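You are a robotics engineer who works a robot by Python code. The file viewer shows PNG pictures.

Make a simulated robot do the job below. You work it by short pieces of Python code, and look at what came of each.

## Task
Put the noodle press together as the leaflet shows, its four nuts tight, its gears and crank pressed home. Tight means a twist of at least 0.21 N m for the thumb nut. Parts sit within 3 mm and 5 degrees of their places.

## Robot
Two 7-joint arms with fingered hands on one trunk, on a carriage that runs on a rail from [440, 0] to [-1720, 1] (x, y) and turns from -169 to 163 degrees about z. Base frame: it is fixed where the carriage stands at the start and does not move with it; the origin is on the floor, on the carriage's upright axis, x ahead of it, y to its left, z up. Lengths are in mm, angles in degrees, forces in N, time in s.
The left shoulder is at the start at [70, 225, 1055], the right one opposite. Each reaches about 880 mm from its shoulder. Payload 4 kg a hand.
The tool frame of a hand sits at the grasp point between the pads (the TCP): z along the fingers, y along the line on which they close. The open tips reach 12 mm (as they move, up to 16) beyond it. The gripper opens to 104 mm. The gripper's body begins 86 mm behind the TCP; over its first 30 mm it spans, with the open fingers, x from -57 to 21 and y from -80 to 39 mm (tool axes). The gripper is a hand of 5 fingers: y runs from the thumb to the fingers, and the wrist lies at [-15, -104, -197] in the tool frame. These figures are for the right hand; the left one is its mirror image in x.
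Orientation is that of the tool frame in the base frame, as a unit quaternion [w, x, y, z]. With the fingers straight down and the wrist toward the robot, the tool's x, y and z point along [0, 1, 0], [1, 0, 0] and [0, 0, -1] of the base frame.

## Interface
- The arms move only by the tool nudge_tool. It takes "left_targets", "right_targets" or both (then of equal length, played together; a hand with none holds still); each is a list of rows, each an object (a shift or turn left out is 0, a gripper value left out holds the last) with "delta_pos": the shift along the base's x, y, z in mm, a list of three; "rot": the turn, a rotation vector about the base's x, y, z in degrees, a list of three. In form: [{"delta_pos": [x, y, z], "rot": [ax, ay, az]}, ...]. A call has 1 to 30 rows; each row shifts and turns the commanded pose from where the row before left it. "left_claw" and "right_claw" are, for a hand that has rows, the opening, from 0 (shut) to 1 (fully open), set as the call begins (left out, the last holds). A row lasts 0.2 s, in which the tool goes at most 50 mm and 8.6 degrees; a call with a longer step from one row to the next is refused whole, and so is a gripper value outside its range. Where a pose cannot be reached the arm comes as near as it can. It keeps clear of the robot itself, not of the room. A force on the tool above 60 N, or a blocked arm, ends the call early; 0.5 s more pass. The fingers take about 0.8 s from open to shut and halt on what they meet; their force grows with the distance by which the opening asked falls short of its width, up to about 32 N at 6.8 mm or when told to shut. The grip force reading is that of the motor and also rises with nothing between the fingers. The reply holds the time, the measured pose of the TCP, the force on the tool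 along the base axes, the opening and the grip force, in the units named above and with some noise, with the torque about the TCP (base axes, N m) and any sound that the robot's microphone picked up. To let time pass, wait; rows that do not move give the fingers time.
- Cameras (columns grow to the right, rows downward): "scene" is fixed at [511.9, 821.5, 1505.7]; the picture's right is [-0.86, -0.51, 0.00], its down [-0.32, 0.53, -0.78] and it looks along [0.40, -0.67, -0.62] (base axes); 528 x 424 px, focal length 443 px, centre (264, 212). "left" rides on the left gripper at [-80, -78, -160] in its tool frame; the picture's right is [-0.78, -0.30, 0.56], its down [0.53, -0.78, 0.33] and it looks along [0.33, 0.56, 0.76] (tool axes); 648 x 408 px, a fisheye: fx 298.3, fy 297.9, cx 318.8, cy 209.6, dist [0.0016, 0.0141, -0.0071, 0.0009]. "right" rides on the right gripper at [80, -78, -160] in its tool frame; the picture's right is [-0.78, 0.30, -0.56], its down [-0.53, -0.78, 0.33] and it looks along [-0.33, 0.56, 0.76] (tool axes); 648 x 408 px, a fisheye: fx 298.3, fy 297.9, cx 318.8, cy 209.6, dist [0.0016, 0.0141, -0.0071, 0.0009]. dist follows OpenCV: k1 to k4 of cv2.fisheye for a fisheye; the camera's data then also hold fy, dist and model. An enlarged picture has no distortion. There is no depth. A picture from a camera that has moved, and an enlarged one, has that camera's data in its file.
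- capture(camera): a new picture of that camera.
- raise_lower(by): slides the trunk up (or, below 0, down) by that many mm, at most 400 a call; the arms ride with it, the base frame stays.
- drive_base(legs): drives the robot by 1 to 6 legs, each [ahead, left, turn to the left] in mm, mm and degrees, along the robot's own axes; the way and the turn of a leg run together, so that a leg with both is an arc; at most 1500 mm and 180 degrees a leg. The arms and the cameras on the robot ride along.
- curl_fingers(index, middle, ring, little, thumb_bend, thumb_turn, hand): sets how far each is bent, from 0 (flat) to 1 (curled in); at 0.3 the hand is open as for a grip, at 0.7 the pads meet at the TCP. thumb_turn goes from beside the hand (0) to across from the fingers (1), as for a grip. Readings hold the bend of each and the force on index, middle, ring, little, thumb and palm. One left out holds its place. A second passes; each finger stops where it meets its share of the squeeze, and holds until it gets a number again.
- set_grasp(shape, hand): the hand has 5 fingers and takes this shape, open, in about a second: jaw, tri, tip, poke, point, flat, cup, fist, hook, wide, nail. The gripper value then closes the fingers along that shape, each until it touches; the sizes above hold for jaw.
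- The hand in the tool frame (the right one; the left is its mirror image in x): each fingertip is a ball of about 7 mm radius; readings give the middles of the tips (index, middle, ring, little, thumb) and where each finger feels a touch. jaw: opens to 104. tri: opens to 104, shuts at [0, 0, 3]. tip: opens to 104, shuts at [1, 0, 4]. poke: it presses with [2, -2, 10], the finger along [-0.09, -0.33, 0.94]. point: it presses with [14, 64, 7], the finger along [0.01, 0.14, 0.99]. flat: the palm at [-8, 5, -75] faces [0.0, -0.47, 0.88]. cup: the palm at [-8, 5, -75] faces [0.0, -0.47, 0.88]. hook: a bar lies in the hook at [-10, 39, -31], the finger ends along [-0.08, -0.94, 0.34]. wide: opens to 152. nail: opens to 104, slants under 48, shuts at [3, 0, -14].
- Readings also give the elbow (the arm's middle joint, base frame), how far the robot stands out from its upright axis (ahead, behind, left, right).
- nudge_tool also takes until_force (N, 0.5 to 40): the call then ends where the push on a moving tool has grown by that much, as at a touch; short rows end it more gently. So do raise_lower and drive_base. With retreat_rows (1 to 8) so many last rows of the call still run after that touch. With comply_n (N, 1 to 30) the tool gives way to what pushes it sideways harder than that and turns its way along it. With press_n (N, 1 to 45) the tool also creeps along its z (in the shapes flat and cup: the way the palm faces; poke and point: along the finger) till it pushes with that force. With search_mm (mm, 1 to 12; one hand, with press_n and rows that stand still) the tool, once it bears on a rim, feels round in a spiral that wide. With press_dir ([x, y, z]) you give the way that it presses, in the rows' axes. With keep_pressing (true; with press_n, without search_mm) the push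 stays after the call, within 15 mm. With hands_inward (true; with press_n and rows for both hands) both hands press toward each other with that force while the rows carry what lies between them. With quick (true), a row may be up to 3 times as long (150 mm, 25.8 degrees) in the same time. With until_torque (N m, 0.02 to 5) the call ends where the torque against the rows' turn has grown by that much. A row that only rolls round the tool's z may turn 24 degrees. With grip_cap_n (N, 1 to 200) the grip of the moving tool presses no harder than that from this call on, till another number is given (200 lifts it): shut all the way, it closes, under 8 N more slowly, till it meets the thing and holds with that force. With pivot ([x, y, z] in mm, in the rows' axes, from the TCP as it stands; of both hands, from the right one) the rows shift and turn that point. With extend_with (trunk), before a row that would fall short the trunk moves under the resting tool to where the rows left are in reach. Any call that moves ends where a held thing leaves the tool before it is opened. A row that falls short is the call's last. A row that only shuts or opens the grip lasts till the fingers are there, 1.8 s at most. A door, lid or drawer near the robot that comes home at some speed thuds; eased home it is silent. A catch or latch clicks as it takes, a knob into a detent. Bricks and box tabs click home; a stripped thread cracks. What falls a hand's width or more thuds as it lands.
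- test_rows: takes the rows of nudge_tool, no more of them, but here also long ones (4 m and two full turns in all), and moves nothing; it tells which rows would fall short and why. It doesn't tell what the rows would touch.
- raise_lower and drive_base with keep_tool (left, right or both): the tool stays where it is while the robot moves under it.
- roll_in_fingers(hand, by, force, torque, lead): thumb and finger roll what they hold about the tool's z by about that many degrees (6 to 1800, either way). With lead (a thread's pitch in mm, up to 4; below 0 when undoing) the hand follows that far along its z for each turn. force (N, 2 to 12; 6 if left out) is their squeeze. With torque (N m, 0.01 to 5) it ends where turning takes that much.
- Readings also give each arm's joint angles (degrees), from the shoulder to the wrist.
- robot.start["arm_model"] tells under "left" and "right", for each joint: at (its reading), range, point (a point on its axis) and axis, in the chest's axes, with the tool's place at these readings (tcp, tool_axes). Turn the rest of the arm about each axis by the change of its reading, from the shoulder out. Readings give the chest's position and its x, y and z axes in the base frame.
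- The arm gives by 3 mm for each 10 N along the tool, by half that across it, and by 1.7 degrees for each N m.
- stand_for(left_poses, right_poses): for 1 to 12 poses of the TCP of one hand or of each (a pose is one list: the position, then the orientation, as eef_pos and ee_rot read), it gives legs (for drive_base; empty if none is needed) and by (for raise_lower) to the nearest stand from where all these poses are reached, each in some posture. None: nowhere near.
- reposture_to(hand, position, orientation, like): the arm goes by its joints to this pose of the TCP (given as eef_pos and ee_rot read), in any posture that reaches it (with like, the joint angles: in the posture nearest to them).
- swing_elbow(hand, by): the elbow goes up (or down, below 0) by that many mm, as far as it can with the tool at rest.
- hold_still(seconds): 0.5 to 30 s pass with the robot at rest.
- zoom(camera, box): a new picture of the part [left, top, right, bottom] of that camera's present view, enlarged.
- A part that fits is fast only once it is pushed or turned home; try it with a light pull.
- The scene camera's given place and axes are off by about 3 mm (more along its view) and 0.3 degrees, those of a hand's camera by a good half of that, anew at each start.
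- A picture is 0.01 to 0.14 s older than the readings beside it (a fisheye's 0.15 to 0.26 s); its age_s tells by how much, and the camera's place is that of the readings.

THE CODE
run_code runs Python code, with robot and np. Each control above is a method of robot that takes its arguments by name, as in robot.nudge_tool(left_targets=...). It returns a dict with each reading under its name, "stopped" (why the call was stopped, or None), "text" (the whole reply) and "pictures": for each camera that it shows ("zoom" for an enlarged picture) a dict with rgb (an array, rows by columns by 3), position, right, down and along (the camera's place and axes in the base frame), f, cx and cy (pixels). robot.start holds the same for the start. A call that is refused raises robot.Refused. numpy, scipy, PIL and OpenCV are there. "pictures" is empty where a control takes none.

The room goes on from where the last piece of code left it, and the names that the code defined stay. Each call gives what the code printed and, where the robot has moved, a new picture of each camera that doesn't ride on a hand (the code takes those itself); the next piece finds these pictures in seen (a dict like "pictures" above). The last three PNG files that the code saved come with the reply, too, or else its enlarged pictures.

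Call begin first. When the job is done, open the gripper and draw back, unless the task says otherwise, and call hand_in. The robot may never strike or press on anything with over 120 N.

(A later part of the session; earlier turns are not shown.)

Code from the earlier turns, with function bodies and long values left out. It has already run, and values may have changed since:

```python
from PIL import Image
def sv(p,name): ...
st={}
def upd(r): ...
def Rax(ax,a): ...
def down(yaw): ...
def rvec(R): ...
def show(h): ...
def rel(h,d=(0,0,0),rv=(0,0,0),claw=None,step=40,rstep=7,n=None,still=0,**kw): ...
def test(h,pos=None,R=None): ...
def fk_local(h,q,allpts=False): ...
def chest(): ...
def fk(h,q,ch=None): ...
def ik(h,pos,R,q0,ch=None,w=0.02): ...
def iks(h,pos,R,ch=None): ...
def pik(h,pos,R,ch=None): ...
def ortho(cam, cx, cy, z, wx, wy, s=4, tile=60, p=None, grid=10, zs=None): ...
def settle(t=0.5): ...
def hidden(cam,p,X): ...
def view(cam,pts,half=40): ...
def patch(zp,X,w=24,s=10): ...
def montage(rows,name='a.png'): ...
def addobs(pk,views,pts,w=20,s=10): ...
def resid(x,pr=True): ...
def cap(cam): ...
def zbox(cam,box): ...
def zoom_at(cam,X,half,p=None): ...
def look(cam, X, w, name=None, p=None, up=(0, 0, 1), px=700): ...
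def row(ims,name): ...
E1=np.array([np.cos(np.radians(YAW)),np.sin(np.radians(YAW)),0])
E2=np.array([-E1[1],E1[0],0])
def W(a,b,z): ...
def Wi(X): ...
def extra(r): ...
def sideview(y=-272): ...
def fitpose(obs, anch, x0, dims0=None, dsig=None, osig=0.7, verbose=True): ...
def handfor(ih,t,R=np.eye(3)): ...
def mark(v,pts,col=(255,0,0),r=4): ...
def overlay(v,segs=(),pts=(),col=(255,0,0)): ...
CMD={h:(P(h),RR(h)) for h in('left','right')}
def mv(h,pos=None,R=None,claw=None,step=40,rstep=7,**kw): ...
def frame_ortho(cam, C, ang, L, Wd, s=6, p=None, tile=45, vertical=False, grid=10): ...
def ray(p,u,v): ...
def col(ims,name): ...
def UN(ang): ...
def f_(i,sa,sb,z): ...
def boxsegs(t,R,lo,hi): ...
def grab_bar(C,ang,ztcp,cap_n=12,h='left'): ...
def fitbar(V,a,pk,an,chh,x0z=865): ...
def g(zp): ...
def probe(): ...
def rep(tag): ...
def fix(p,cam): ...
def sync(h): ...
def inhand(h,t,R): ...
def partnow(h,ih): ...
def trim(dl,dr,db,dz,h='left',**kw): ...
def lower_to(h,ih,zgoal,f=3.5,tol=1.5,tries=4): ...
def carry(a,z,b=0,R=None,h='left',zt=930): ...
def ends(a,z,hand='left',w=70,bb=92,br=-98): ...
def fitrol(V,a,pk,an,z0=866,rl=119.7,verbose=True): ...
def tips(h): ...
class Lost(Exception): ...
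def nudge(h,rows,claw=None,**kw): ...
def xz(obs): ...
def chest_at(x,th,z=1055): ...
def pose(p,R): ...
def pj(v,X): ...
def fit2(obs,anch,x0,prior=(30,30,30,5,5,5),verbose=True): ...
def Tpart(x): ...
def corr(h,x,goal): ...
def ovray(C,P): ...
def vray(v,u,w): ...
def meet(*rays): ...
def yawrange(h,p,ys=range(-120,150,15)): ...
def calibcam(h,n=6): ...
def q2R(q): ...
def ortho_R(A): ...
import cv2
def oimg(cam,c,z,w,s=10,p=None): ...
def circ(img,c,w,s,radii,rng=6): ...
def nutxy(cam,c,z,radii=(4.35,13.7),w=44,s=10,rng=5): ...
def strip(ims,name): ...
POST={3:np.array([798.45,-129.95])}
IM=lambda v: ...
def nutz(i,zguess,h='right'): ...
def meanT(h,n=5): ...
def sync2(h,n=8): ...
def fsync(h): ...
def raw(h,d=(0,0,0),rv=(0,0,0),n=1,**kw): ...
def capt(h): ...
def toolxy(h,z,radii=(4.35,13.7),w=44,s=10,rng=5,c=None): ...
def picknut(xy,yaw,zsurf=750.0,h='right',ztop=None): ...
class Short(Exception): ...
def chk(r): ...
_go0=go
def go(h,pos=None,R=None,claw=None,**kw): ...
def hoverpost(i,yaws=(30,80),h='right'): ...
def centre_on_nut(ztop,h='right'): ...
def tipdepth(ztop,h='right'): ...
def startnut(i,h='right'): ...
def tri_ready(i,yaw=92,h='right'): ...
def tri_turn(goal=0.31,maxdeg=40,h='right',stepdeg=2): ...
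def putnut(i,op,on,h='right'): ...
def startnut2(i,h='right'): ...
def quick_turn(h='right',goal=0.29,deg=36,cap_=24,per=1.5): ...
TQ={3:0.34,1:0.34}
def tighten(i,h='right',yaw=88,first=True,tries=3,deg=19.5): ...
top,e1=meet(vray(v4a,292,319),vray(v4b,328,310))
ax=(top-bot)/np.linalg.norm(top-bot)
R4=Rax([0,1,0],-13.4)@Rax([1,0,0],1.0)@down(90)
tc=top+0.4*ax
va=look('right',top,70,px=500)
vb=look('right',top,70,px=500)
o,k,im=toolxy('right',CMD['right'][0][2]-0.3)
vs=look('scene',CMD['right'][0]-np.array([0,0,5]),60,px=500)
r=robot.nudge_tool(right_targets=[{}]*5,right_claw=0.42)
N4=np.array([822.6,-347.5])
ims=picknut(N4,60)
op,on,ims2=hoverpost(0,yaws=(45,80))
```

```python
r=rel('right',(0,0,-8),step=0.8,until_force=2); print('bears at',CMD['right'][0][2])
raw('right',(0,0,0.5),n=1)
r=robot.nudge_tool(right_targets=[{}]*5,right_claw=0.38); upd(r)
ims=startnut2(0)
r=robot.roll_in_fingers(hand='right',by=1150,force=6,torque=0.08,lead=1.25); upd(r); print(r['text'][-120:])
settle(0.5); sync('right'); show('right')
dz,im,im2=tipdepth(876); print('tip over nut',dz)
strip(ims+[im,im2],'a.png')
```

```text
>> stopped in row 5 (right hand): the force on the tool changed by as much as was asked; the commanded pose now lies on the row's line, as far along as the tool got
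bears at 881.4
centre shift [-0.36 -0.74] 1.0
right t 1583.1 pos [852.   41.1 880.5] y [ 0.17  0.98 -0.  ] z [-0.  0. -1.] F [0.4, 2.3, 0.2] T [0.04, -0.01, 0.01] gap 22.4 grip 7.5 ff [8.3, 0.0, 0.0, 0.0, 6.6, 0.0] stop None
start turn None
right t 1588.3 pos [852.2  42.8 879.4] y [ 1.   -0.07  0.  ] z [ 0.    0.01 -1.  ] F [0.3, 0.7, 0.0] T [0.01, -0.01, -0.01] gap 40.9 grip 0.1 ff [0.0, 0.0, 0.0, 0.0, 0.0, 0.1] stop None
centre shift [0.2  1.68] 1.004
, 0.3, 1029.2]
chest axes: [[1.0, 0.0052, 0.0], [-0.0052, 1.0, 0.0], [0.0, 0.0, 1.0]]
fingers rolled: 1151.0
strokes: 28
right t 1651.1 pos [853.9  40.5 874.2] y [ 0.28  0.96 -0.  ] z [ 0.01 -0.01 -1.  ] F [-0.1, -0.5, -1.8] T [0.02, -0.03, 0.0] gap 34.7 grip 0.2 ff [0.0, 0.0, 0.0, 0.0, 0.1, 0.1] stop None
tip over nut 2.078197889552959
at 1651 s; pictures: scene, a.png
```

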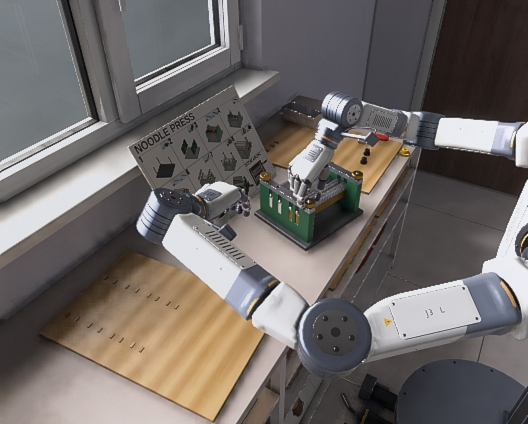

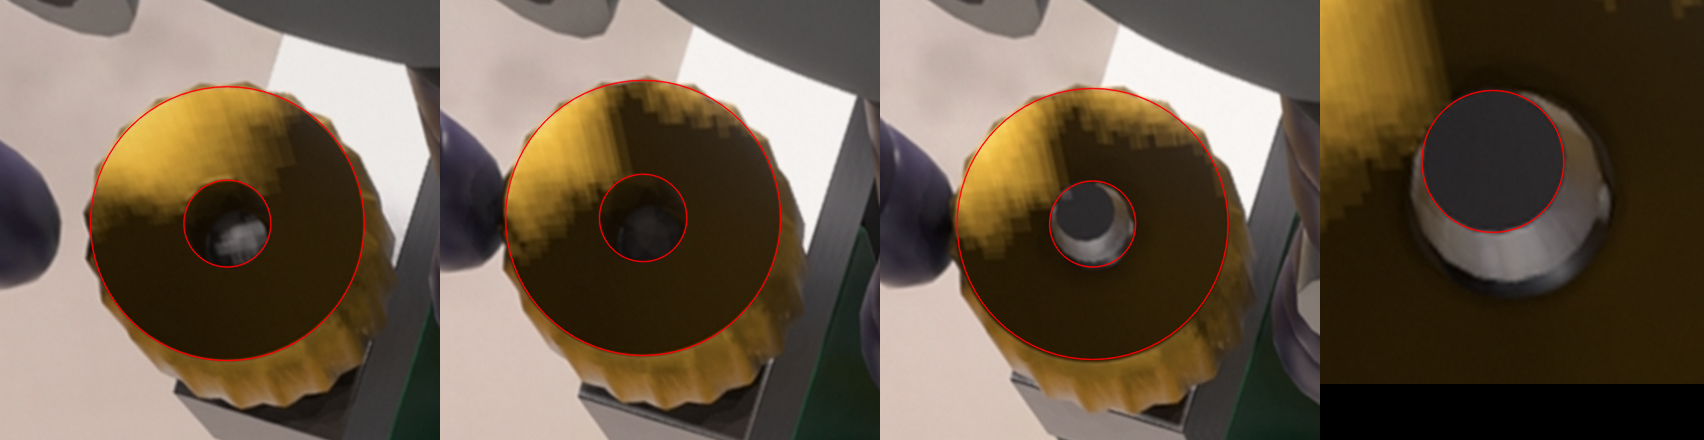

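```python
TQ[0]=tighten(0,tries=6)
print([k for k in st.keys() if not k.startswith(('left_','right_','stopped in'))][8:])
```

```text
centre shift [ 1.02 -1.01] 0.998
shut [-0.05, 0.0, 0.01] [0.6, -0.5, -0.9] [6.2, 8.5, 0.0, 0.0, 14.4, 0.0]
 turned -18.8 [-0.01, 0.01, 0.08] [-2.5, -1.9, 0.0] [11.8, 11.5, 0.0, 0.0, 22.6, 0.0]
[(0.05, [-2.33, -1.31, -0.13]), (0.12, [-2.29, -1.57, 0.41]), (0.07, [-2.42, -1.89, -0.07])]
centre shift [ 0.13 -1.35] 1.006
shut [-0.02, 0.01, -0.03] [0.1, 0.4, 0.4] [6.6, 8.4, 0.0, 0.0, 15.1, 0.0]
 turned -19.6 [0.0, 0.02, 0.12] [-1.2, 1.5, -0.1] [12.0, 12.9, 0.0, 0.0, 21.0, 0.1]
[(0.11, [-1.58, 2.06, 0.28]), (0.11, [-2.05, 2.21, 0.32]), (0.13, [-1.55, 2.28, 0.01])]
centre shift [0.25 0.25] 1.007
shut [0.04, -0.01, 0.02] [0.3, 1.0, -0.3] [11.6, 10.7, 0.0, 0.0, 20.7, 0.0]
 turned -19.3 [0.04, 0.0, 0.13] [-4.1, 2.8, -1.6] [10.3, 12.9, 0.0, 0.1, 20.3, 0.0]
[(0.15, [-4.2, 2.37, -0.15]), (0.16, [-4.59, 2.56, 0.09]), (0.17, [-4.23, 2.29, 0.01])]
centre shift [-0.59  0.1 ] 1.01
shut [-0.03, 0.01, 0.03] [0.1, 0.1, -0.7] [7.8, 6.8, 0.0, 0.0, 15.6, 0.1]
 turned -19.0 [-0.02, 0.01, 0.21] [0.6, -1.0, 0.3] [11.4, 11.1, 0.0, 0.0, 22.6, 0.1]
[(0.21, [0.6, -0.15, 0.28]), (0.2, [0.92, -0.33, 0.63]), (0.15, [1.71, -0.16, 0.16])]
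centre shift [ 0.42 -0.09] 1.014
shut [0.02, -0.02, 0.03] [-0.3, -1.2, 0.0] [6.9, 9.5, 0.0, 0.1, 16.1, 0.1]
 turned -19.3 [-0.01, 0.01, 0.2] [-2.2, -1.3, -0.1] [14.3, 9.8, 0.0, 0.1, 22.3, 0.0]
[(0.2, [-2.72, -1.16, -0.16]), (0.19, [-2.48, -1.02, -0.22]), (0.2, [-2.91, -1.42, -0.08])]
centre shift [ 0.36 -0.88] 1.007
shut [0.01, 0.02, -0.03] [-2.4, 0.5, 0.1] [9.1, 10.5, 0.0, 0.1, 18.8, 0.0]
 turned -19.1 [0.0, 0.02, 0.27] [-2.9, 0.1, -1.1] [9.7, 13.9, 0.1, 0.0, 22.0, 0.1]
[(0.28, [-3.16, 0.72, -0.1]), (0.27, [-3.5, 0.81, -0.01]), (0.3, [-2.9, 0.85, 0.14])]
final torque 0.2833333333333334
['right hand out of reach, approached as far as the arm can', "right joints allow a turn about the tool's z of", "left joints allow a turn about the tool's z of", 'cut short', 'fingers rolled', 'strokes']
at 1728 s; pictures: scene
```

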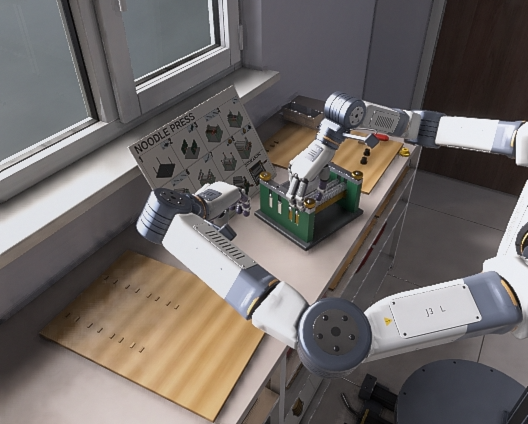

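```python
TQ[0]=tighten(0,first=False,tries=1); print(TQ)
rel('right',(0,0,55),step=12,still=1)
go('right',(900,-300,930),down(50))
go('right',(1000,-260,900),down(75)); show('right')
pr=cap('right'); sv(pr,'a.png')
```

```text
centre shift [ 0.39 -0.51] 0.998
shut [-0.02, -0.01, -0.01] [-2.0, 0.2, 0.1] [6.6, 8.1, 0.0, 0.1, 15.0, 0.0]
 turned -18.7 [0.07, 0.01, 0.21] [-6.1, 1.1, 0.4] [10.8, 13.7, 0.1, 0.0, 20.7, 0.1]
[(0.29, [-6.07, 1.4, -0.14]), (0.31, [-5.42, 1.79, 0.18]), (0.21, [-5.51, 2.02, -0.08])]
final torque 0.26999999999999996
{3: 0.34, 1: 0.34, 2: np.float64(0.31666666666666665), 0: np.float64(0.26999999999999996)}
right t 1746.1 pos [1000.6 -260.   900.1] y [0.27 0.96 0.  ] z [ 0. -0. -1.] F [-0.5, -0.3, 0.1] T [0.01, 0.0, 0.01] gap 43.4 grip 0.1 ff [0.1, 0.0, 0.0, 0.0, 0.0, 0.0] stop None
at 1746 s; pictures: scene, a.png
```

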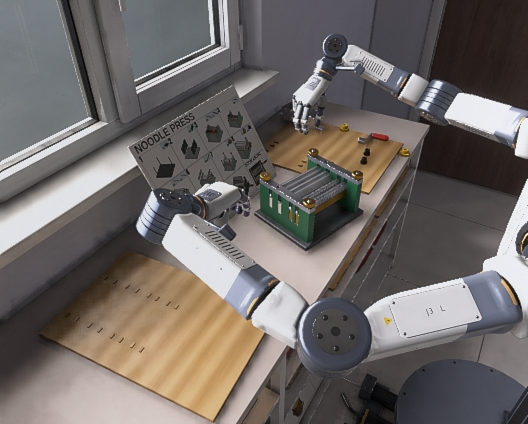

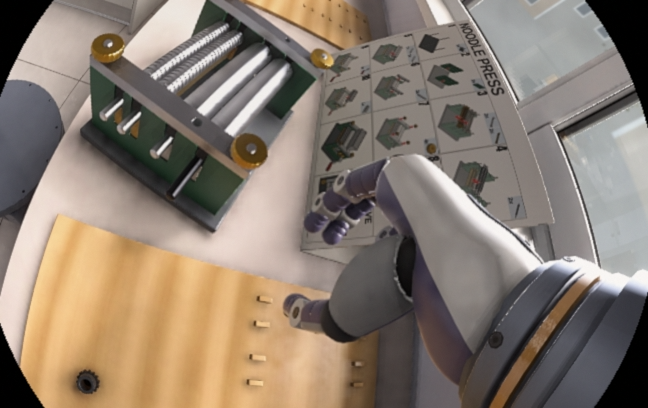

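```python
go('right',(900,-200,935),down(80))
go('right',(POST[0][0],POST[0][1],930),down(88),claw=0.40)
mv('right',(POST[0][0],POST[0][1],876.6),down(88),step=6,until_force=3); rel('right',still=2)
for n in range(3):
    T=tighten(0,first=False,tries=1)
    if T>0.295: break
TQ[0]=T
print([k for k in st.keys() if not k.startswith(('left_','right_','stopped in'))][8:])
rel('right',(0,0,55),step=12,still=1)
```

```text
centre shift [ 0.53 -0.7 ] 0.997
shut [0.03, 0.0, -0.07] [-2.3, 1.2, -0.2] [11.5, 12.7, 0.1, 0.1, 21.2, 0.0]
 turned -18.4 [0.01, 0.03, 0.23] [-7.5, 3.0, -0.6] [11.7, 12.8, 0.0, 0.1, 19.4, 0.0]
[(0.24, [-7.48, 2.85, -0.12]), (0.25, [-7.8, 2.83, 0.02]), (0.27, [-8.04, 2.22, 0.19])]
final torque 0.25333333333333335
centre shift [-1.04 -0.46] 0.998
shut [0.02, 0.03, 0.01] [-2.5, 1.4, -0.4] [11.9, 10.5, 0.1, 0.0, 20.6, 0.1]
 turned -18.8 [0.05, 0.0, 0.16] [-5.9, 0.2, 0.1] [10.2, 11.8, 0.0, 0.1, 21.3, 0.0]
[(0.21, [-6.34, 0.49, 0.25]), (0.2, [-6.27, 0.24, 0.15]), (0.24, [-5.95, 0.59, -0.58])]
final torque 0.21666666666666667
centre shift [0.57 0.13] 1.008
shut [0.04, -0.01, -0.12] [-0.3, -0.1, 0.0] [10.9, 13.1, 0.1, 0.1, 21.2, 0.1]
 turned -18.9 [0.0, -0.04, 0.23] [-5.8, 0.3, 0.3] [10.0, 13.7, 0.0, 0.1, 21.4, 0.0]
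[(0.26, [-5.65, 0.46, -0.07]), (0.24, [-5.43, 0.63, 0.1]), (0.24, [-5.79, 0.59, -0.18])]
final torque 0.24666666666666667
['right hand out of reach, approached as far as the arm can', "right joints allow a turn about the tool's z of", "left joints allow a turn about the tool's z of", 'cut short', 'fingers rolled', 'strokes']
at 1792 s; pictures: scene, a.png
```

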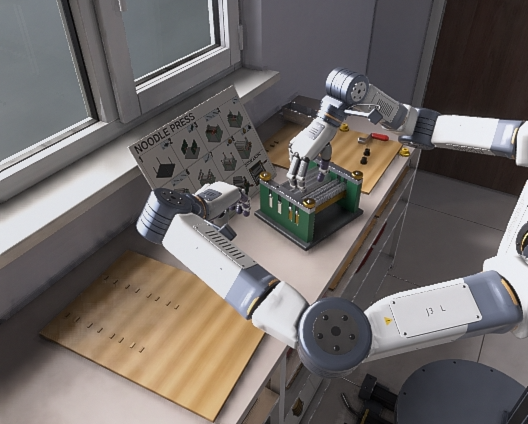

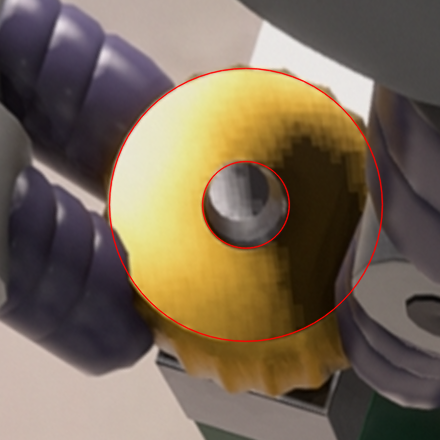

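```python
mv('right',(POST[0][0],POST[0][1],876.2),down(88),step=6,until_force=3); rel('right',still=2)
ims=[]
for n in range(2):
    _go0('right',(POST[0][0],POST[0][1],876.0),down(88)); sync('right'); _go0('right',(POST[0][0],POST[0][1],876.0),down(88)); ims.append(centre_on_nut(876))
    raw('right',(1.5,-0.5,0),n=2)
    T,im=quick_turn('right',goal=0.3,deg=19.5,cap_=28); ims.append(im)
    if T>0.295: break
print(T); strip(ims,'a.png')
print([k for k in st.keys() if not k.startswith(('left_','right_','stopped in'))][8:])
```

```text
centre shift [0.17 0.11] 1.01
shut [0.02, 0.02, 0.02] [0.4, 0.6, 0.0] [9.2, 8.5, 0.1, 0.0, 15.3, 0.1]
 turned -18.8 [-0.02, 0.01, 0.3] [3.5, -1.9, -0.1] [21.4, 13.3, 0.1, 0.1, 27.5, 0.0]
[(0.27, [3.35, -2.29, -0.13]), (0.33, [3.01, -2.41, 0.17]), (0.3, [2.99, -2.36, -0.2])]
0.30000000000000004
['right hand out of reach, approached as far as the arm can', "right joints allow a turn about the tool's z of", "left joints allow a turn about the tool's z of", 'cut short', 'fingers rolled', 'strokes']
at 1808 s; pictures: scene, a.png
```

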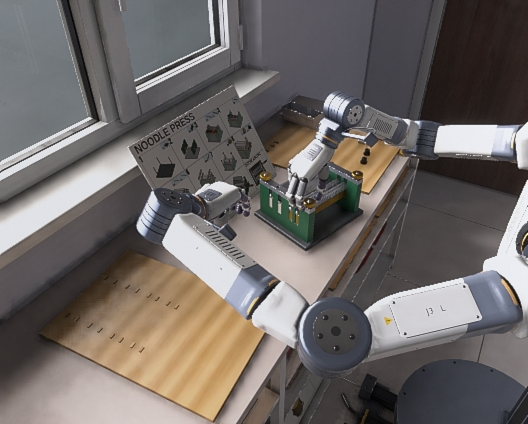

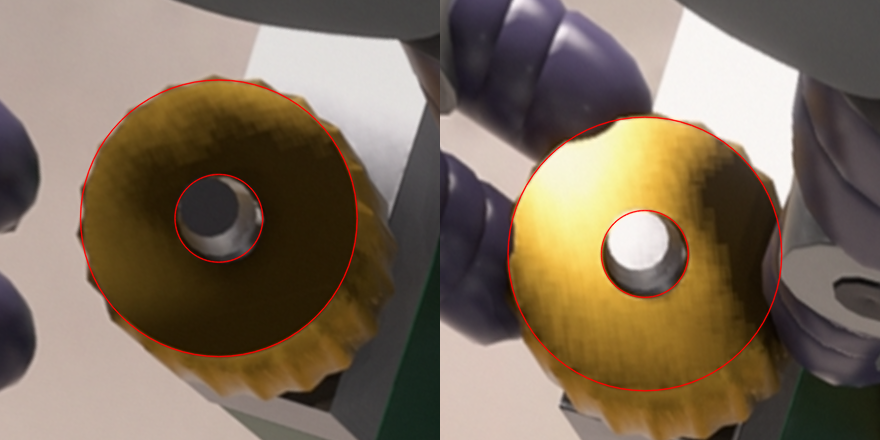

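```python
TQ[0]=0.30
rel('right',(0,0,60),step=12,still=1)
go('right',(900,-300,935),down(50))
r=robot.set_grasp(shape='tip',hand='right'); upd(r)
go('right',(990,-330,870),down(20),claw=0.35); settle(0.5)
pr=cap('right'); sv(pr,'a.png')
def leaf(y,z): return np.array([1078+(z-740)*150/260.,y,z])
vs=[look('right',leaf(y,z),125,p=pr,px=640) for y,z in ((-140,785),(-140,865))]
strip([IM(v) for v in vs],'b.png')
vs=[look('left',leaf(y,z),125,px=640) for y,z in ((165,785),(-35,785))]
strip([IM(v) for v in vs],'c.png')
```

```text
at 1815 s; pictures: scene, a.png, b.png, c.png
```

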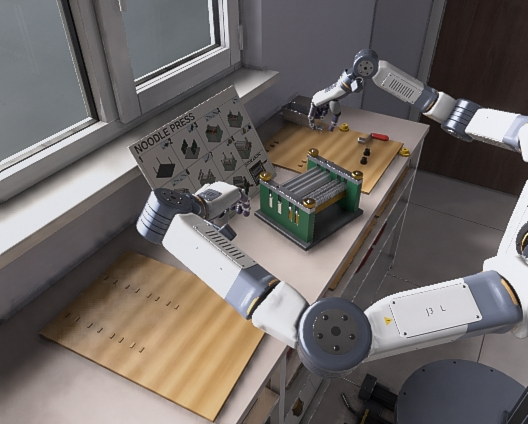

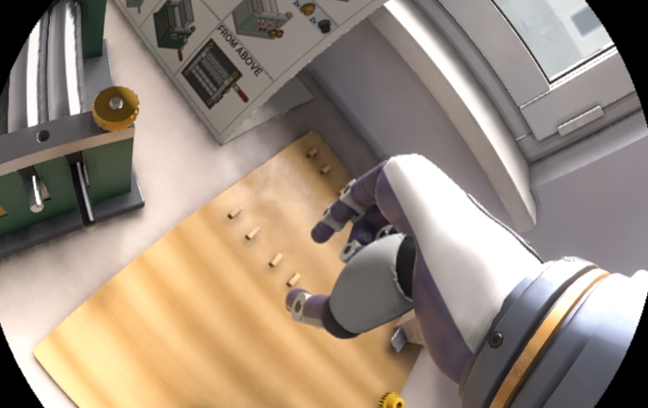

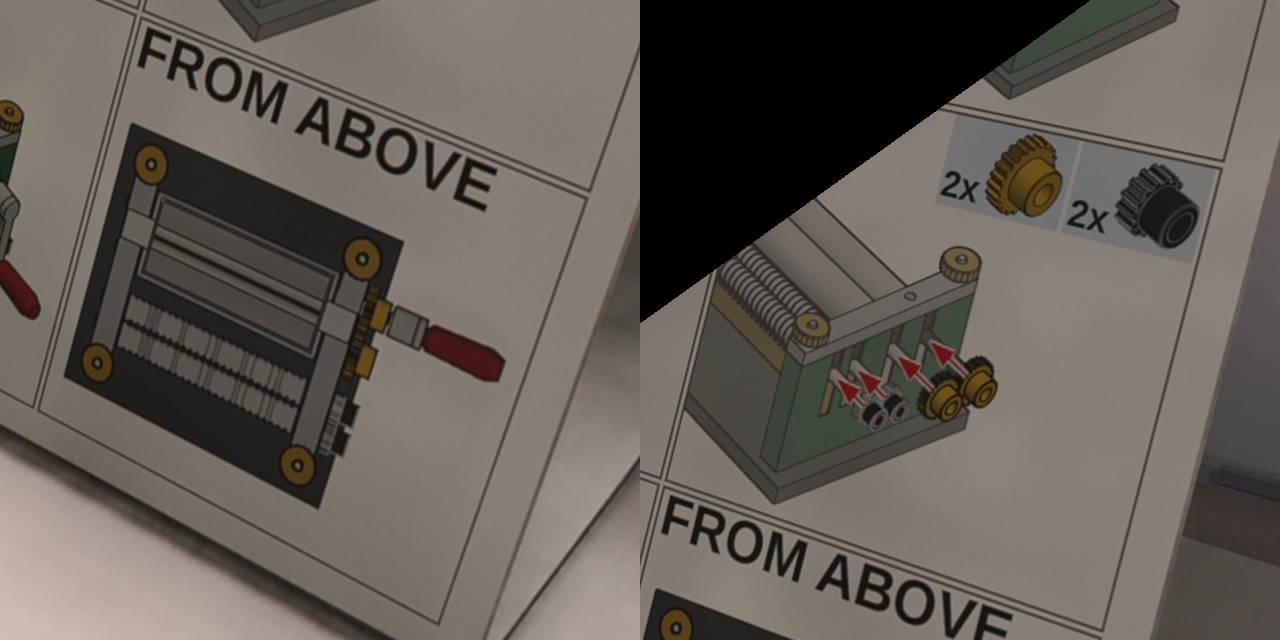

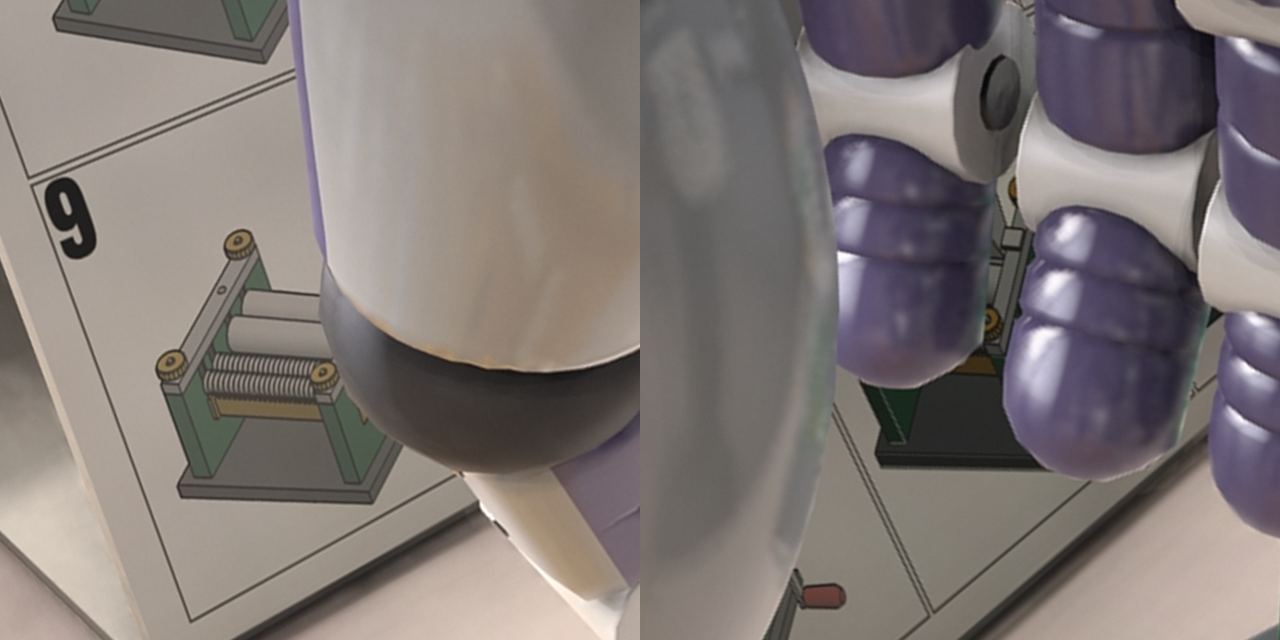

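```python
v=look('right',leaf(-140,785),95,p=pr,px=1000); sv(v,'a.png')
Xc=leaf(-140,785)
vz=look('right',leaf(-160,775),48,p=pr,px=900); sv(vz,'b.png')
```

```text
at 1815 s; pictures: a.png, b.png
```

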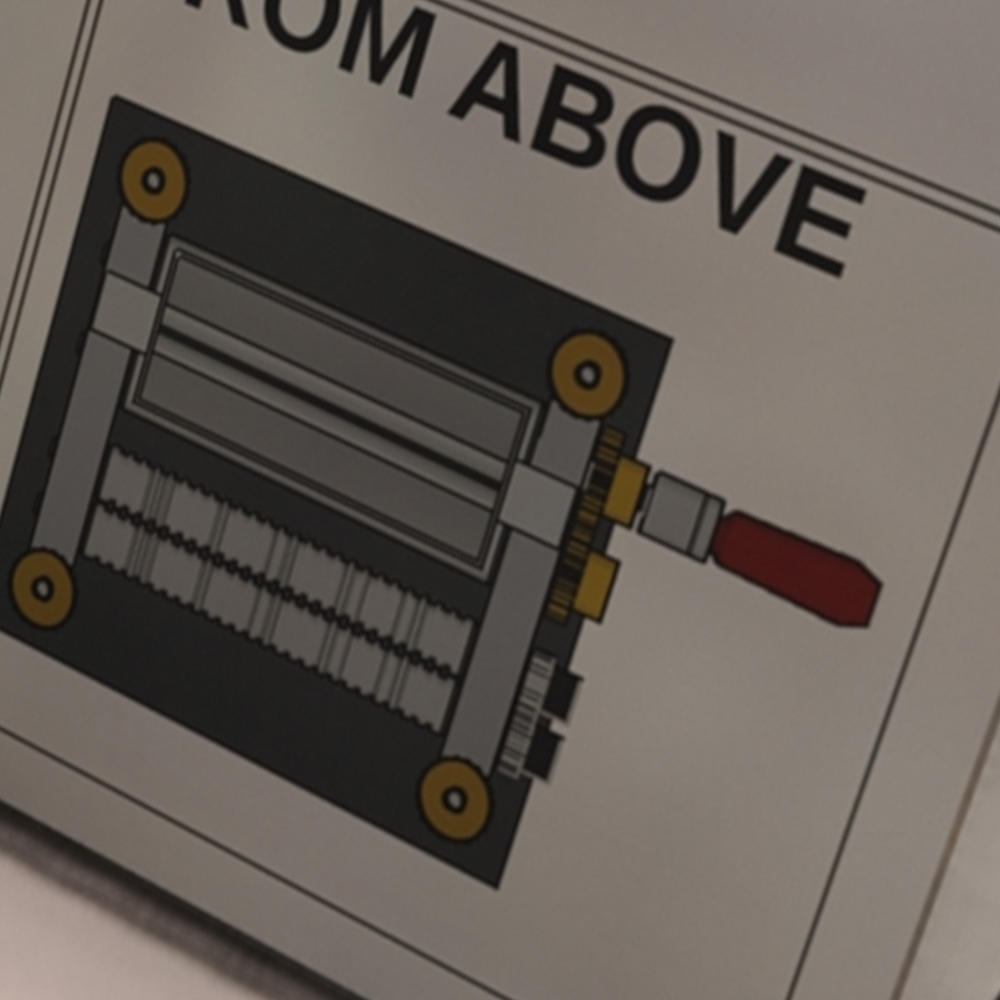

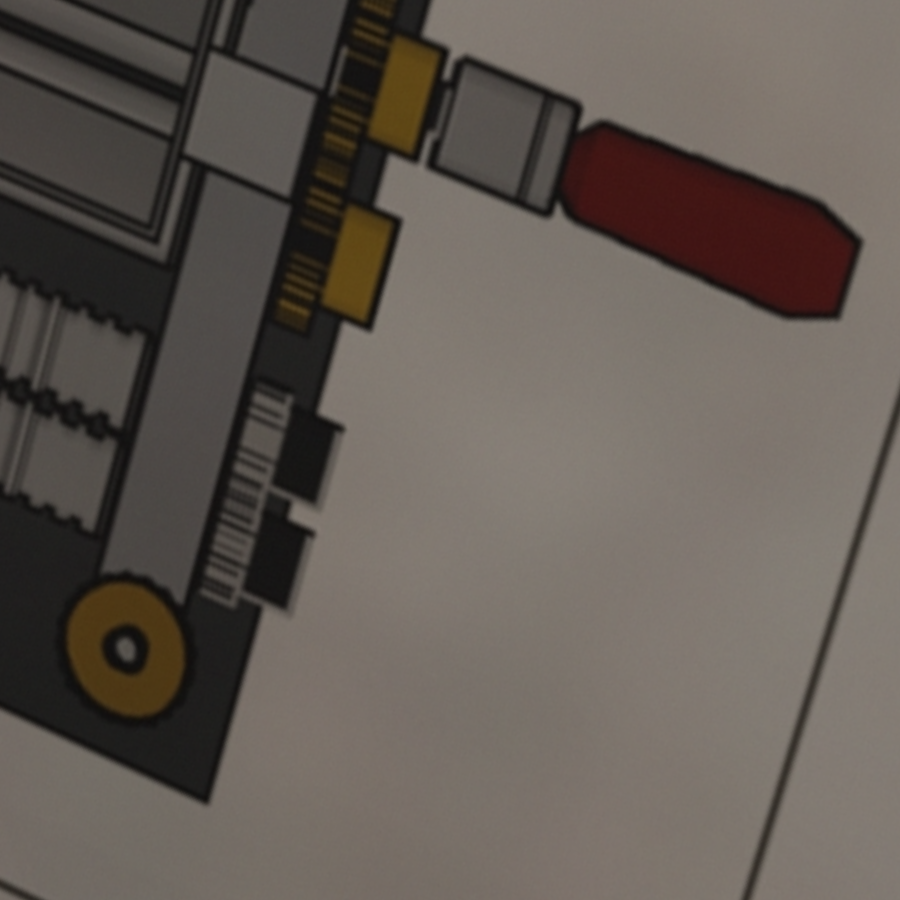

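```python
src=np.float32([[154,180],[588,374],[455,799],[43,589]])
S=8; b0=-60; a0=100
dst=np.float32([[(b0-b)*S,(a0-a)*S] for a,b in ((77.8,89.85),(77.8,-89.85),(-77.8,-89.85),(-77.8,89.85))])
H=cv2.getPerspectiveTransform(src,dst)
im=cv2.warpPerspective(np.asarray(v['rgb']),H,(160*S,170*S),flags=cv2.INTER_CUBIC)
im=np.clip(im.astype(float)*1.6,0,255).astype(np.uint8)
for b in range(-70,-220,-10):
    x=(b0-b)*S; cv2.putText(im,str(b),(x-18,18),0,0.45,(255,0,0),1)
    for a in range(90,-70,-10): cv2.circle(im,(x,(a0-a)*S),1,(0,80,255),-1)
Image.fromarray(im[:1340]).resize((960,1005)).save('a.png')
```

```text
at 1815 s; pictures: a.png
```

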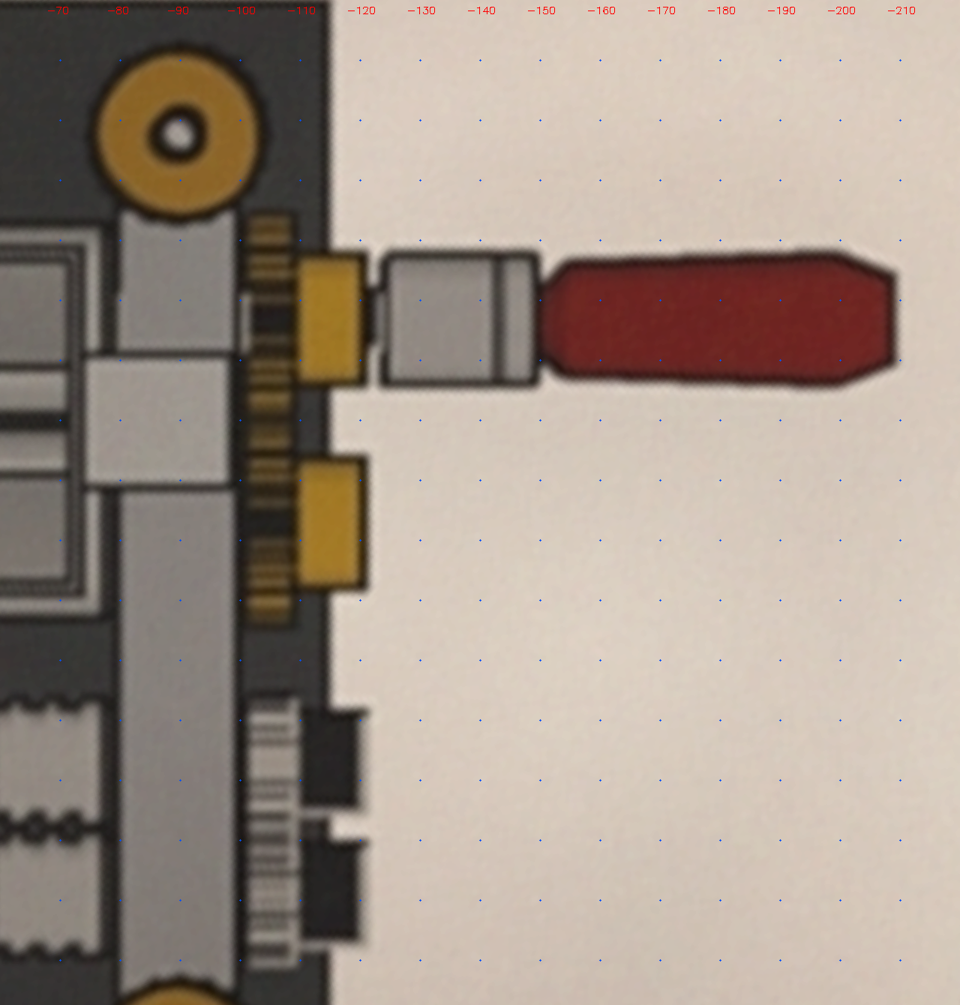

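```python
G1=np.array([863.,-389]); G2=np.array([872.,-442])
go('right',(G1[0],G1[1],860),down(0))
go('right',(G1[0],G1[1],805),down(0)); settle(0.5); show('right'); print(st['right_joint angles'])
pr=capt('right')
va=look('right',(G1[0],G1[1],762),45,p=pr,px=600); vs=look('scene',(G1[0],G1[1],762),45,px=600)
strip([IM(va),IM(vs)],'a.png')
ZA=828.3; SL=[-48.7,-26.7,13.5,47.5]
E1v=np.array(E1); E2v=np.array(E2); Zv=np.array([0,0,1.])
def RH(phi):
    y=np.cos(np.radians(phi))*E1v-np.sin(np.radians(phi))*Zv; z=E2v
    return np.c_[np.cross(y,z),y,z]
for phi in (0,30,60,90,120):
    print('phi',phi); pik('right',W(SL[0],-125,ZA),RH(phi))
```

```text
right t 1818.0 pos [ 863.1 -389.1  805.9] y [ 1. -0.  0.] z [-0. -0. -1.] F [0.1, -0.5, 0.4] T [0.01, 0.0, 0.0] gap 34.3 grip 0.0 ff [0.0, 0.0, 0.0, 0.0, 0.1, 0.0] stop None
[37.0, 67.7, -29.3, 107.6, 57.9, -71.6, 29.1]
phi 0
    [ -8.  27.   3. 119.  83. -31.  40.] margin 25 elbow [ 354. -379.  725.]
    [  -6.   47.  -12.  119.  -89.    9. -137.] margin 25 elbow [ 372. -472.  793.]
    [ -2.  57. -22. 119.  68.   2.  72.] margin 25 elbow [ 391. -505.  834.]
    [ -5.  50. -14. 119.  94.  -6.  42.] margin 25 elbow [ 377. -482.  804.]
    [  29.   72.  -63.  119.  -86.  -22. -123.] margin 25 elbow [ 446. -542.  925.]
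phi 30
    [ -3.  26.   7. 124.  64. -55.  84.] margin 20 elbow [ 382. -374.  722.]
    [  -3.   47.   -7.  124. -115.   34.  -82.] margin 20 elbow [ 387. -474.  795.]
    [  76.   77. -107.  124.  137.   13.   51.] margin 20 elbow [ 472. -551.  999.]
    [   3.   61.  -20.  124. -121.   21.  -67.] margin 20 elbow [ 405. -519.  858.]
phi 60
    [  6.  33.   3. 121.  70. -73. 114.] margin 23 elbow [ 429. -409.  746.]
    [ 15.  64. -24. 121. -98.  40. -56.] margin 23 elbow [ 436. -527.  882.]
    [ 38.  74. -54. 121. -93.  27. -54.] margin 23 elbow [ 454. -548.  950.]
phi 90
    [ 18.  46.  -9. 112.  91. -77. 137.] margin 32 elbow [ 470. -466.  806.]
    [ 27.  61. -29. 112. -78.  60. -45.] margin 32 elbow [ 472. -518.  882.]
    [ 47.  70. -56. 112. -67.  47. -50.] margin 32 elbow [ 481. -539.  947.]
    [ 118.  -15.  142.  112.   98.   91. -161.] margin 5 elbow [ 678. -147. 1167.]
    [ 17.  30.   3. 112.  80. -94. 135.] margin 21 elbow [ 482. -393.  751.]
phi 120
    [ 30.  50. -23. 100. 112. -82. 151.] margin 21 elbow [ 505. -481.  844.]
    [ 34.  55. -32. 100. -63.  77. -31.] margin 38 elbow [ 506. -498.  870.]
    [ 55.  65. -63. 100. -49.  64. -40.] margin 44 elbow [ 514. -525.  944.]
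    [ 115.  -10.  143.  100.   82.   98. -130.] margin 4 elbow [ 688. -178. 1158.]
    [ 25.  38.  -8. 100. 101. -95. 155.] margin 17 elbow [ 510. -432.  793.]
at 1818 s; pictures: scene, a.png
```

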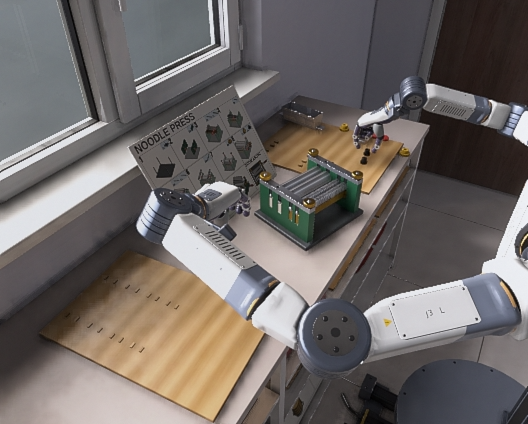

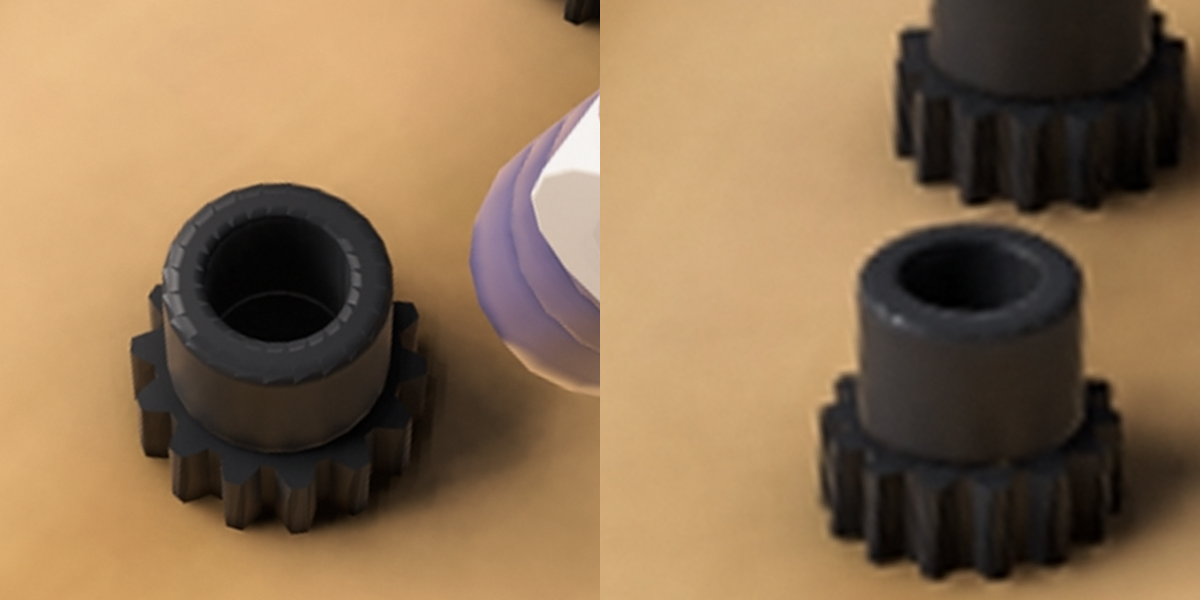

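```python
rel('right',(0,0,40),step=15)
r=robot.set_grasp(shape='tri',hand='right'); upd(r)
rel('right',still=4,claw=0.32)
def locate(xy,z,radii,yaws=(40,-15),dz=22,h='right',w=36,s=12):
    res=[];ims=[]
    for y in yaws:
        go(h,(xy[0],xy[1],z+dz),down(y),step=20); settle(0.5)
        o,k,im=toolxy(h,z,radii=radii,w=w,s=s,rng=5); res.append((y,o+CMD[h][0][:2])); ims.append(im); print(y,res[-1][1],round(k,3))
    u=np.array([80,-78])/111.7
    A=np.vstack([np.c_[np.eye(2),down(y)[:2,:2]@u] for y,_ in res]); s_,*_=np.linalg.lstsq(A,np.concatenate([p for _,p in res]),rcond=None)
    zt=z-s_[2]*(160+dz-2)/111.7; print('centre',s_[:2],'top z',zt)
    return s_[:2],zt,ims
g,zt,ims=locate(G1,770,(5.3,8.0)); strip(ims,'a.png')
```

```text
40 [ 860.81 -387.24] 1.006
-15 [ 861.92 -386.66] 1.028
centre [ 862.24 -387.53] top z 768.1002711970463
at 1827 s; pictures: scene, a.png
```

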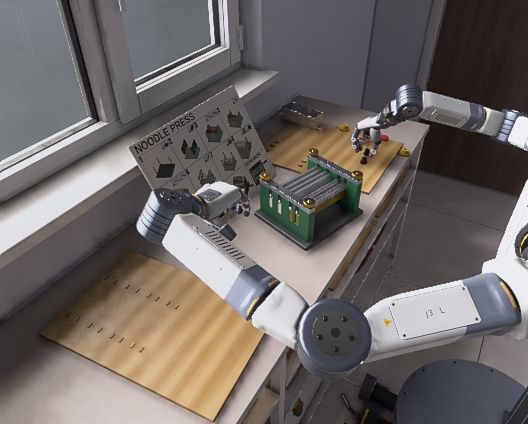

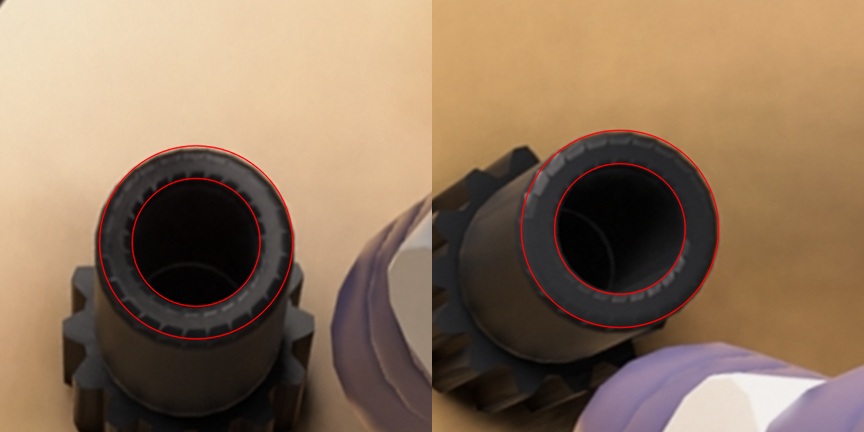

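```python
def tview(h,Xt,w,px=500):
    """look at a point given in the tool frame, camera pose from CMD"""
    return look(h,CMD[h][0]+CMD[h][1]@np.array(Xt,float),w,p=capt(h),px=px,up=tuple(-CMD[h][1][:,2]))
yaw=-15; R_=down(yaw); tc=np.r_[g,768.6]-0.8*R_[:,1]
go('right',tc+np.array([0,0,16]),R_,step=10)
r=mv('right',tc,R_,step=2,until_force=2); rel('right',still=2); show('right')
va=tview('right',(0,0,8),60)
r=robot.nudge_tool(right_targets=[{}]*6,right_claw=0.0,grip_cap_n=12); upd(r); show('right'); print(st['right_fingertips'])
vb=tview('right',(0,0,8),60)
rel('right',(0,0,15),step=4,still=1); rel('right',(0,0,45),step=12,still=2); show('right'); print(st['right_fingertips'])
vc=tview('right',(0,0,8),60)
vs=look('scene',CMD['right'][0]-np.array([0,0,8]),60,px=500)
strip([IM(va),IM(vb),IM(vc),IM(vs)],'a.png')
```

```text
right t 1830.8 pos [ 862.7 -387.1  768.6] y [ 0.96 -0.26  0.  ] z [ 0. -0. -1.] F [0.7, 0.5, 0.1] T [-0.01, -0.01, 0.01] gap 32.2 grip 0.0 ff [0.1, 0.1, 0.0, 0.1, 0.0, 0.1] stop None
right t 1833.3 pos [ 862.7 -387.3  768.9] y [ 0.96 -0.26  0.  ] z [ 0. -0. -1.] F [0.4, 0.2, 1.1] T [-0.03, 0.0, 0.01] gap 10.2 grip 11.6 ff [5.0, 7.7, 0.0, 0.1, 11.1, 0.0] stop None
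[[8.4, 10.3, 3.1], [-9.4, 12.9, 4.3], [-25.3, -5.4, -64.8], [-36.9, -7.0, -69.2], [-0.6, -10.7, 1.4]]
right t 1835.7 pos [ 863.  -386.5  827.5] y [ 0.96 -0.26  0.  ] z [ 0.  0. -1.] F [0.2, 0.7, -0.9] T [0.0, -0.02, -0.01] gap 10.6 grip 11.7 ff [4.5, 6.9, 0.0, 0.1, 11.1, 0.0] stop None
[[8.4, 10.3, 3.1], [-8.9, 11.7, 4.8], [-24.6, -4.5, -66.1], [-37.4, -5.9, -71.3], [1.0, -12.2, 3.1]]
at 1836 s; pictures: scene, a.png
```

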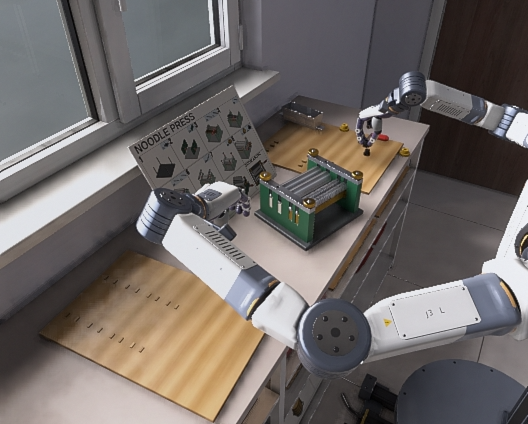

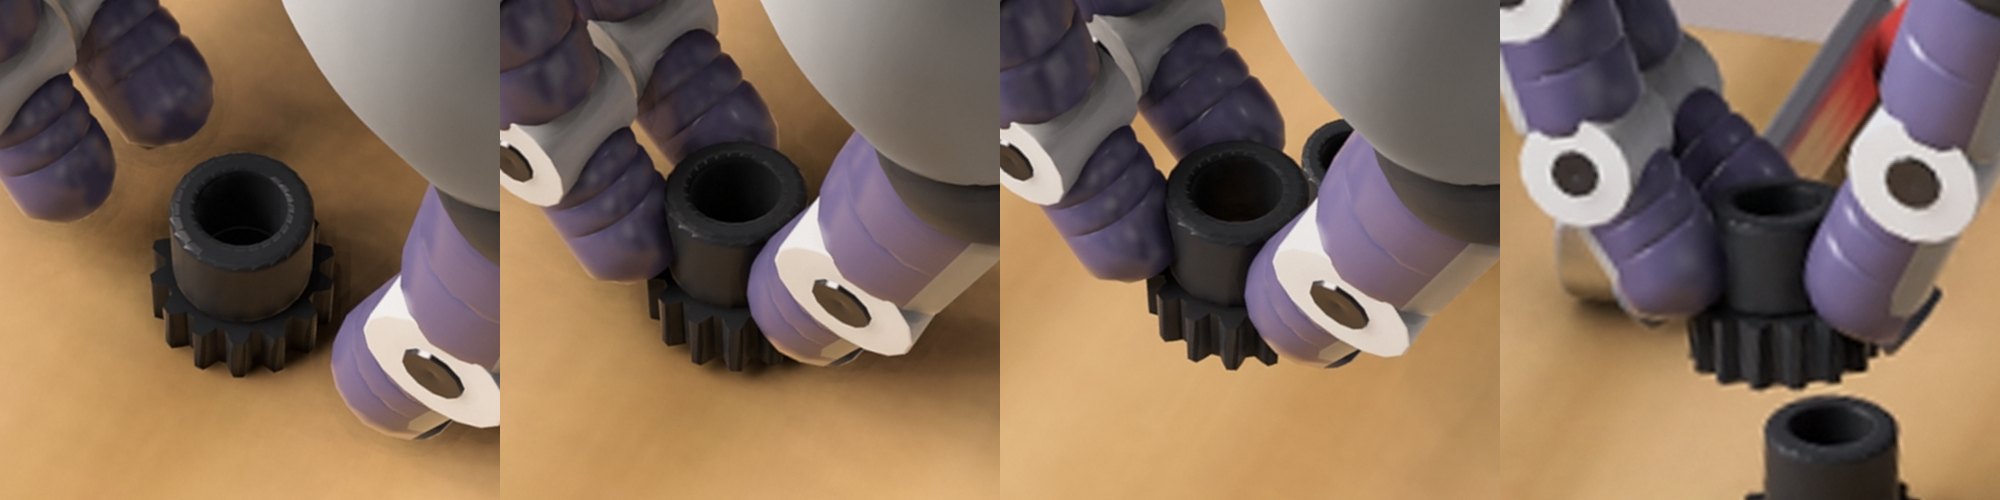

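```python
R90=RH(90)
go('right',(850,-340,900),down(-15))
test('right',W(SL[0],-260,880),R90)
go('right',W(SL[0],-260,880),R90,rstep=6); show('right'); print(st['right_joint angles'],st['right_elbow'])
test('right',W(SL[0],-130,ZA),R90)
go('right',W(SL[0],-200,ZA),R90,step=20)
go('right',W(SL[0],-165,ZA),R90,step=10); show('right'); print(st['right_joint angles'],st['right_elbow'],st['right_fingertips'])
go('left',(880,150,990),down(-60),claw=0.15)
LOBS=np.array([810.5,-150,945])
test('left',LOBS,down(-60))
go('left',LOBS,down(-60)); show('left'); print(st['left_joint angles'],st['left_elbow'])
sv(cap('left'),'a.png'); sv(cap('right'),'b.png')
X=W(SL[0],-140,ZA)
vl=look('left',X,90,px=700,up=tuple(E2v)); vr=look('right',X,90,px=700)
strip([IM(vl),IM(vr)],'c.png')
```

```text
every row is in reach
right fingertips at the last pose, as now bent (base frame): [[787.0, -301.0, 868.0], [769.0, -294.0, 867.0], [734.0, -357.0, 883.0], [721.0, -358.0, 884.0], [778.0, -298.0, 891.0]]
right t 1841.6 pos [ 777.2 -299.2  880.5] y [-0.  0. -1.] z [ 0.3   0.95 -0.  ] F [-0.6, -0.3, -0.8] T [-0.02, -0.02, 0.0] gap 10.6 grip 12.5 ff [4.7, 7.8, 0.1, 0.1, 10.7, 0.1] stop None
[-0.1, 68.6, 9.6, 108.3, 116.5, -75.5, 122.1] [398.7, -540.5, 908.0]
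every row is in reach
right fingertips at the last pose, as now bent (base frame): [[824.0, -177.0, 816.0], [807.0, -171.0, 815.0], [771.0, -233.0, 831.0], [758.0, -234.0, 833.0], [815.0, -174.0, 839.0]]
right t 1844.2 pos [ 804.7 -209.3  827.5] y [ 0. -0. -1.] z [0.3  0.95 0.  ] F [0.4, -0.5, 0.3] T [-0.01, -0.04, -0.01] gap 10.6 grip 11.9 ff [4.8, 8.0, 0.0, 0.0, 10.6, 0.1] stop None
[14.9, 58.8, -12.2, 111.7, 102.0, -68.0, 130.6] [446.3, -512.7, 860.0] [[8.4, 10.3, 3.1], [-9.6, 11.8, 3.5], [-24.6, -4.5, -66.1], [-37.4, -5.9, -71.3], [-1.0, -12.4, 2.9]]
every row is in reach
left fingertips at the last pose, as now bent (base frame): [[814.0, -166.0, 943.0], [828.0, -158.0, 943.0], [842.0, -150.0, 947.0], [857.0, -145.0, 959.0], [803.0, -136.0, 944.0]]
left t 1848.2 pos [ 811.6 -150.6  945.2] y [ 0.5  -0.86  0.  ] z [ 0.  0. -1.] F [0.4, -0.1, 0.4] T [0.0, -0.02, -0.01] gap 16.9 grip 0.1 ff [0.1, 0.1, 0.1, 0.1, 0.0, 0.1] stop None
[99.7, 8.2, -81.8, 89.1, 84.9, -65.6, 24.2] [705.8, 254.9, 1087.4]
at 1848 s; pictures: scene, a.png, b.png, c.png
```

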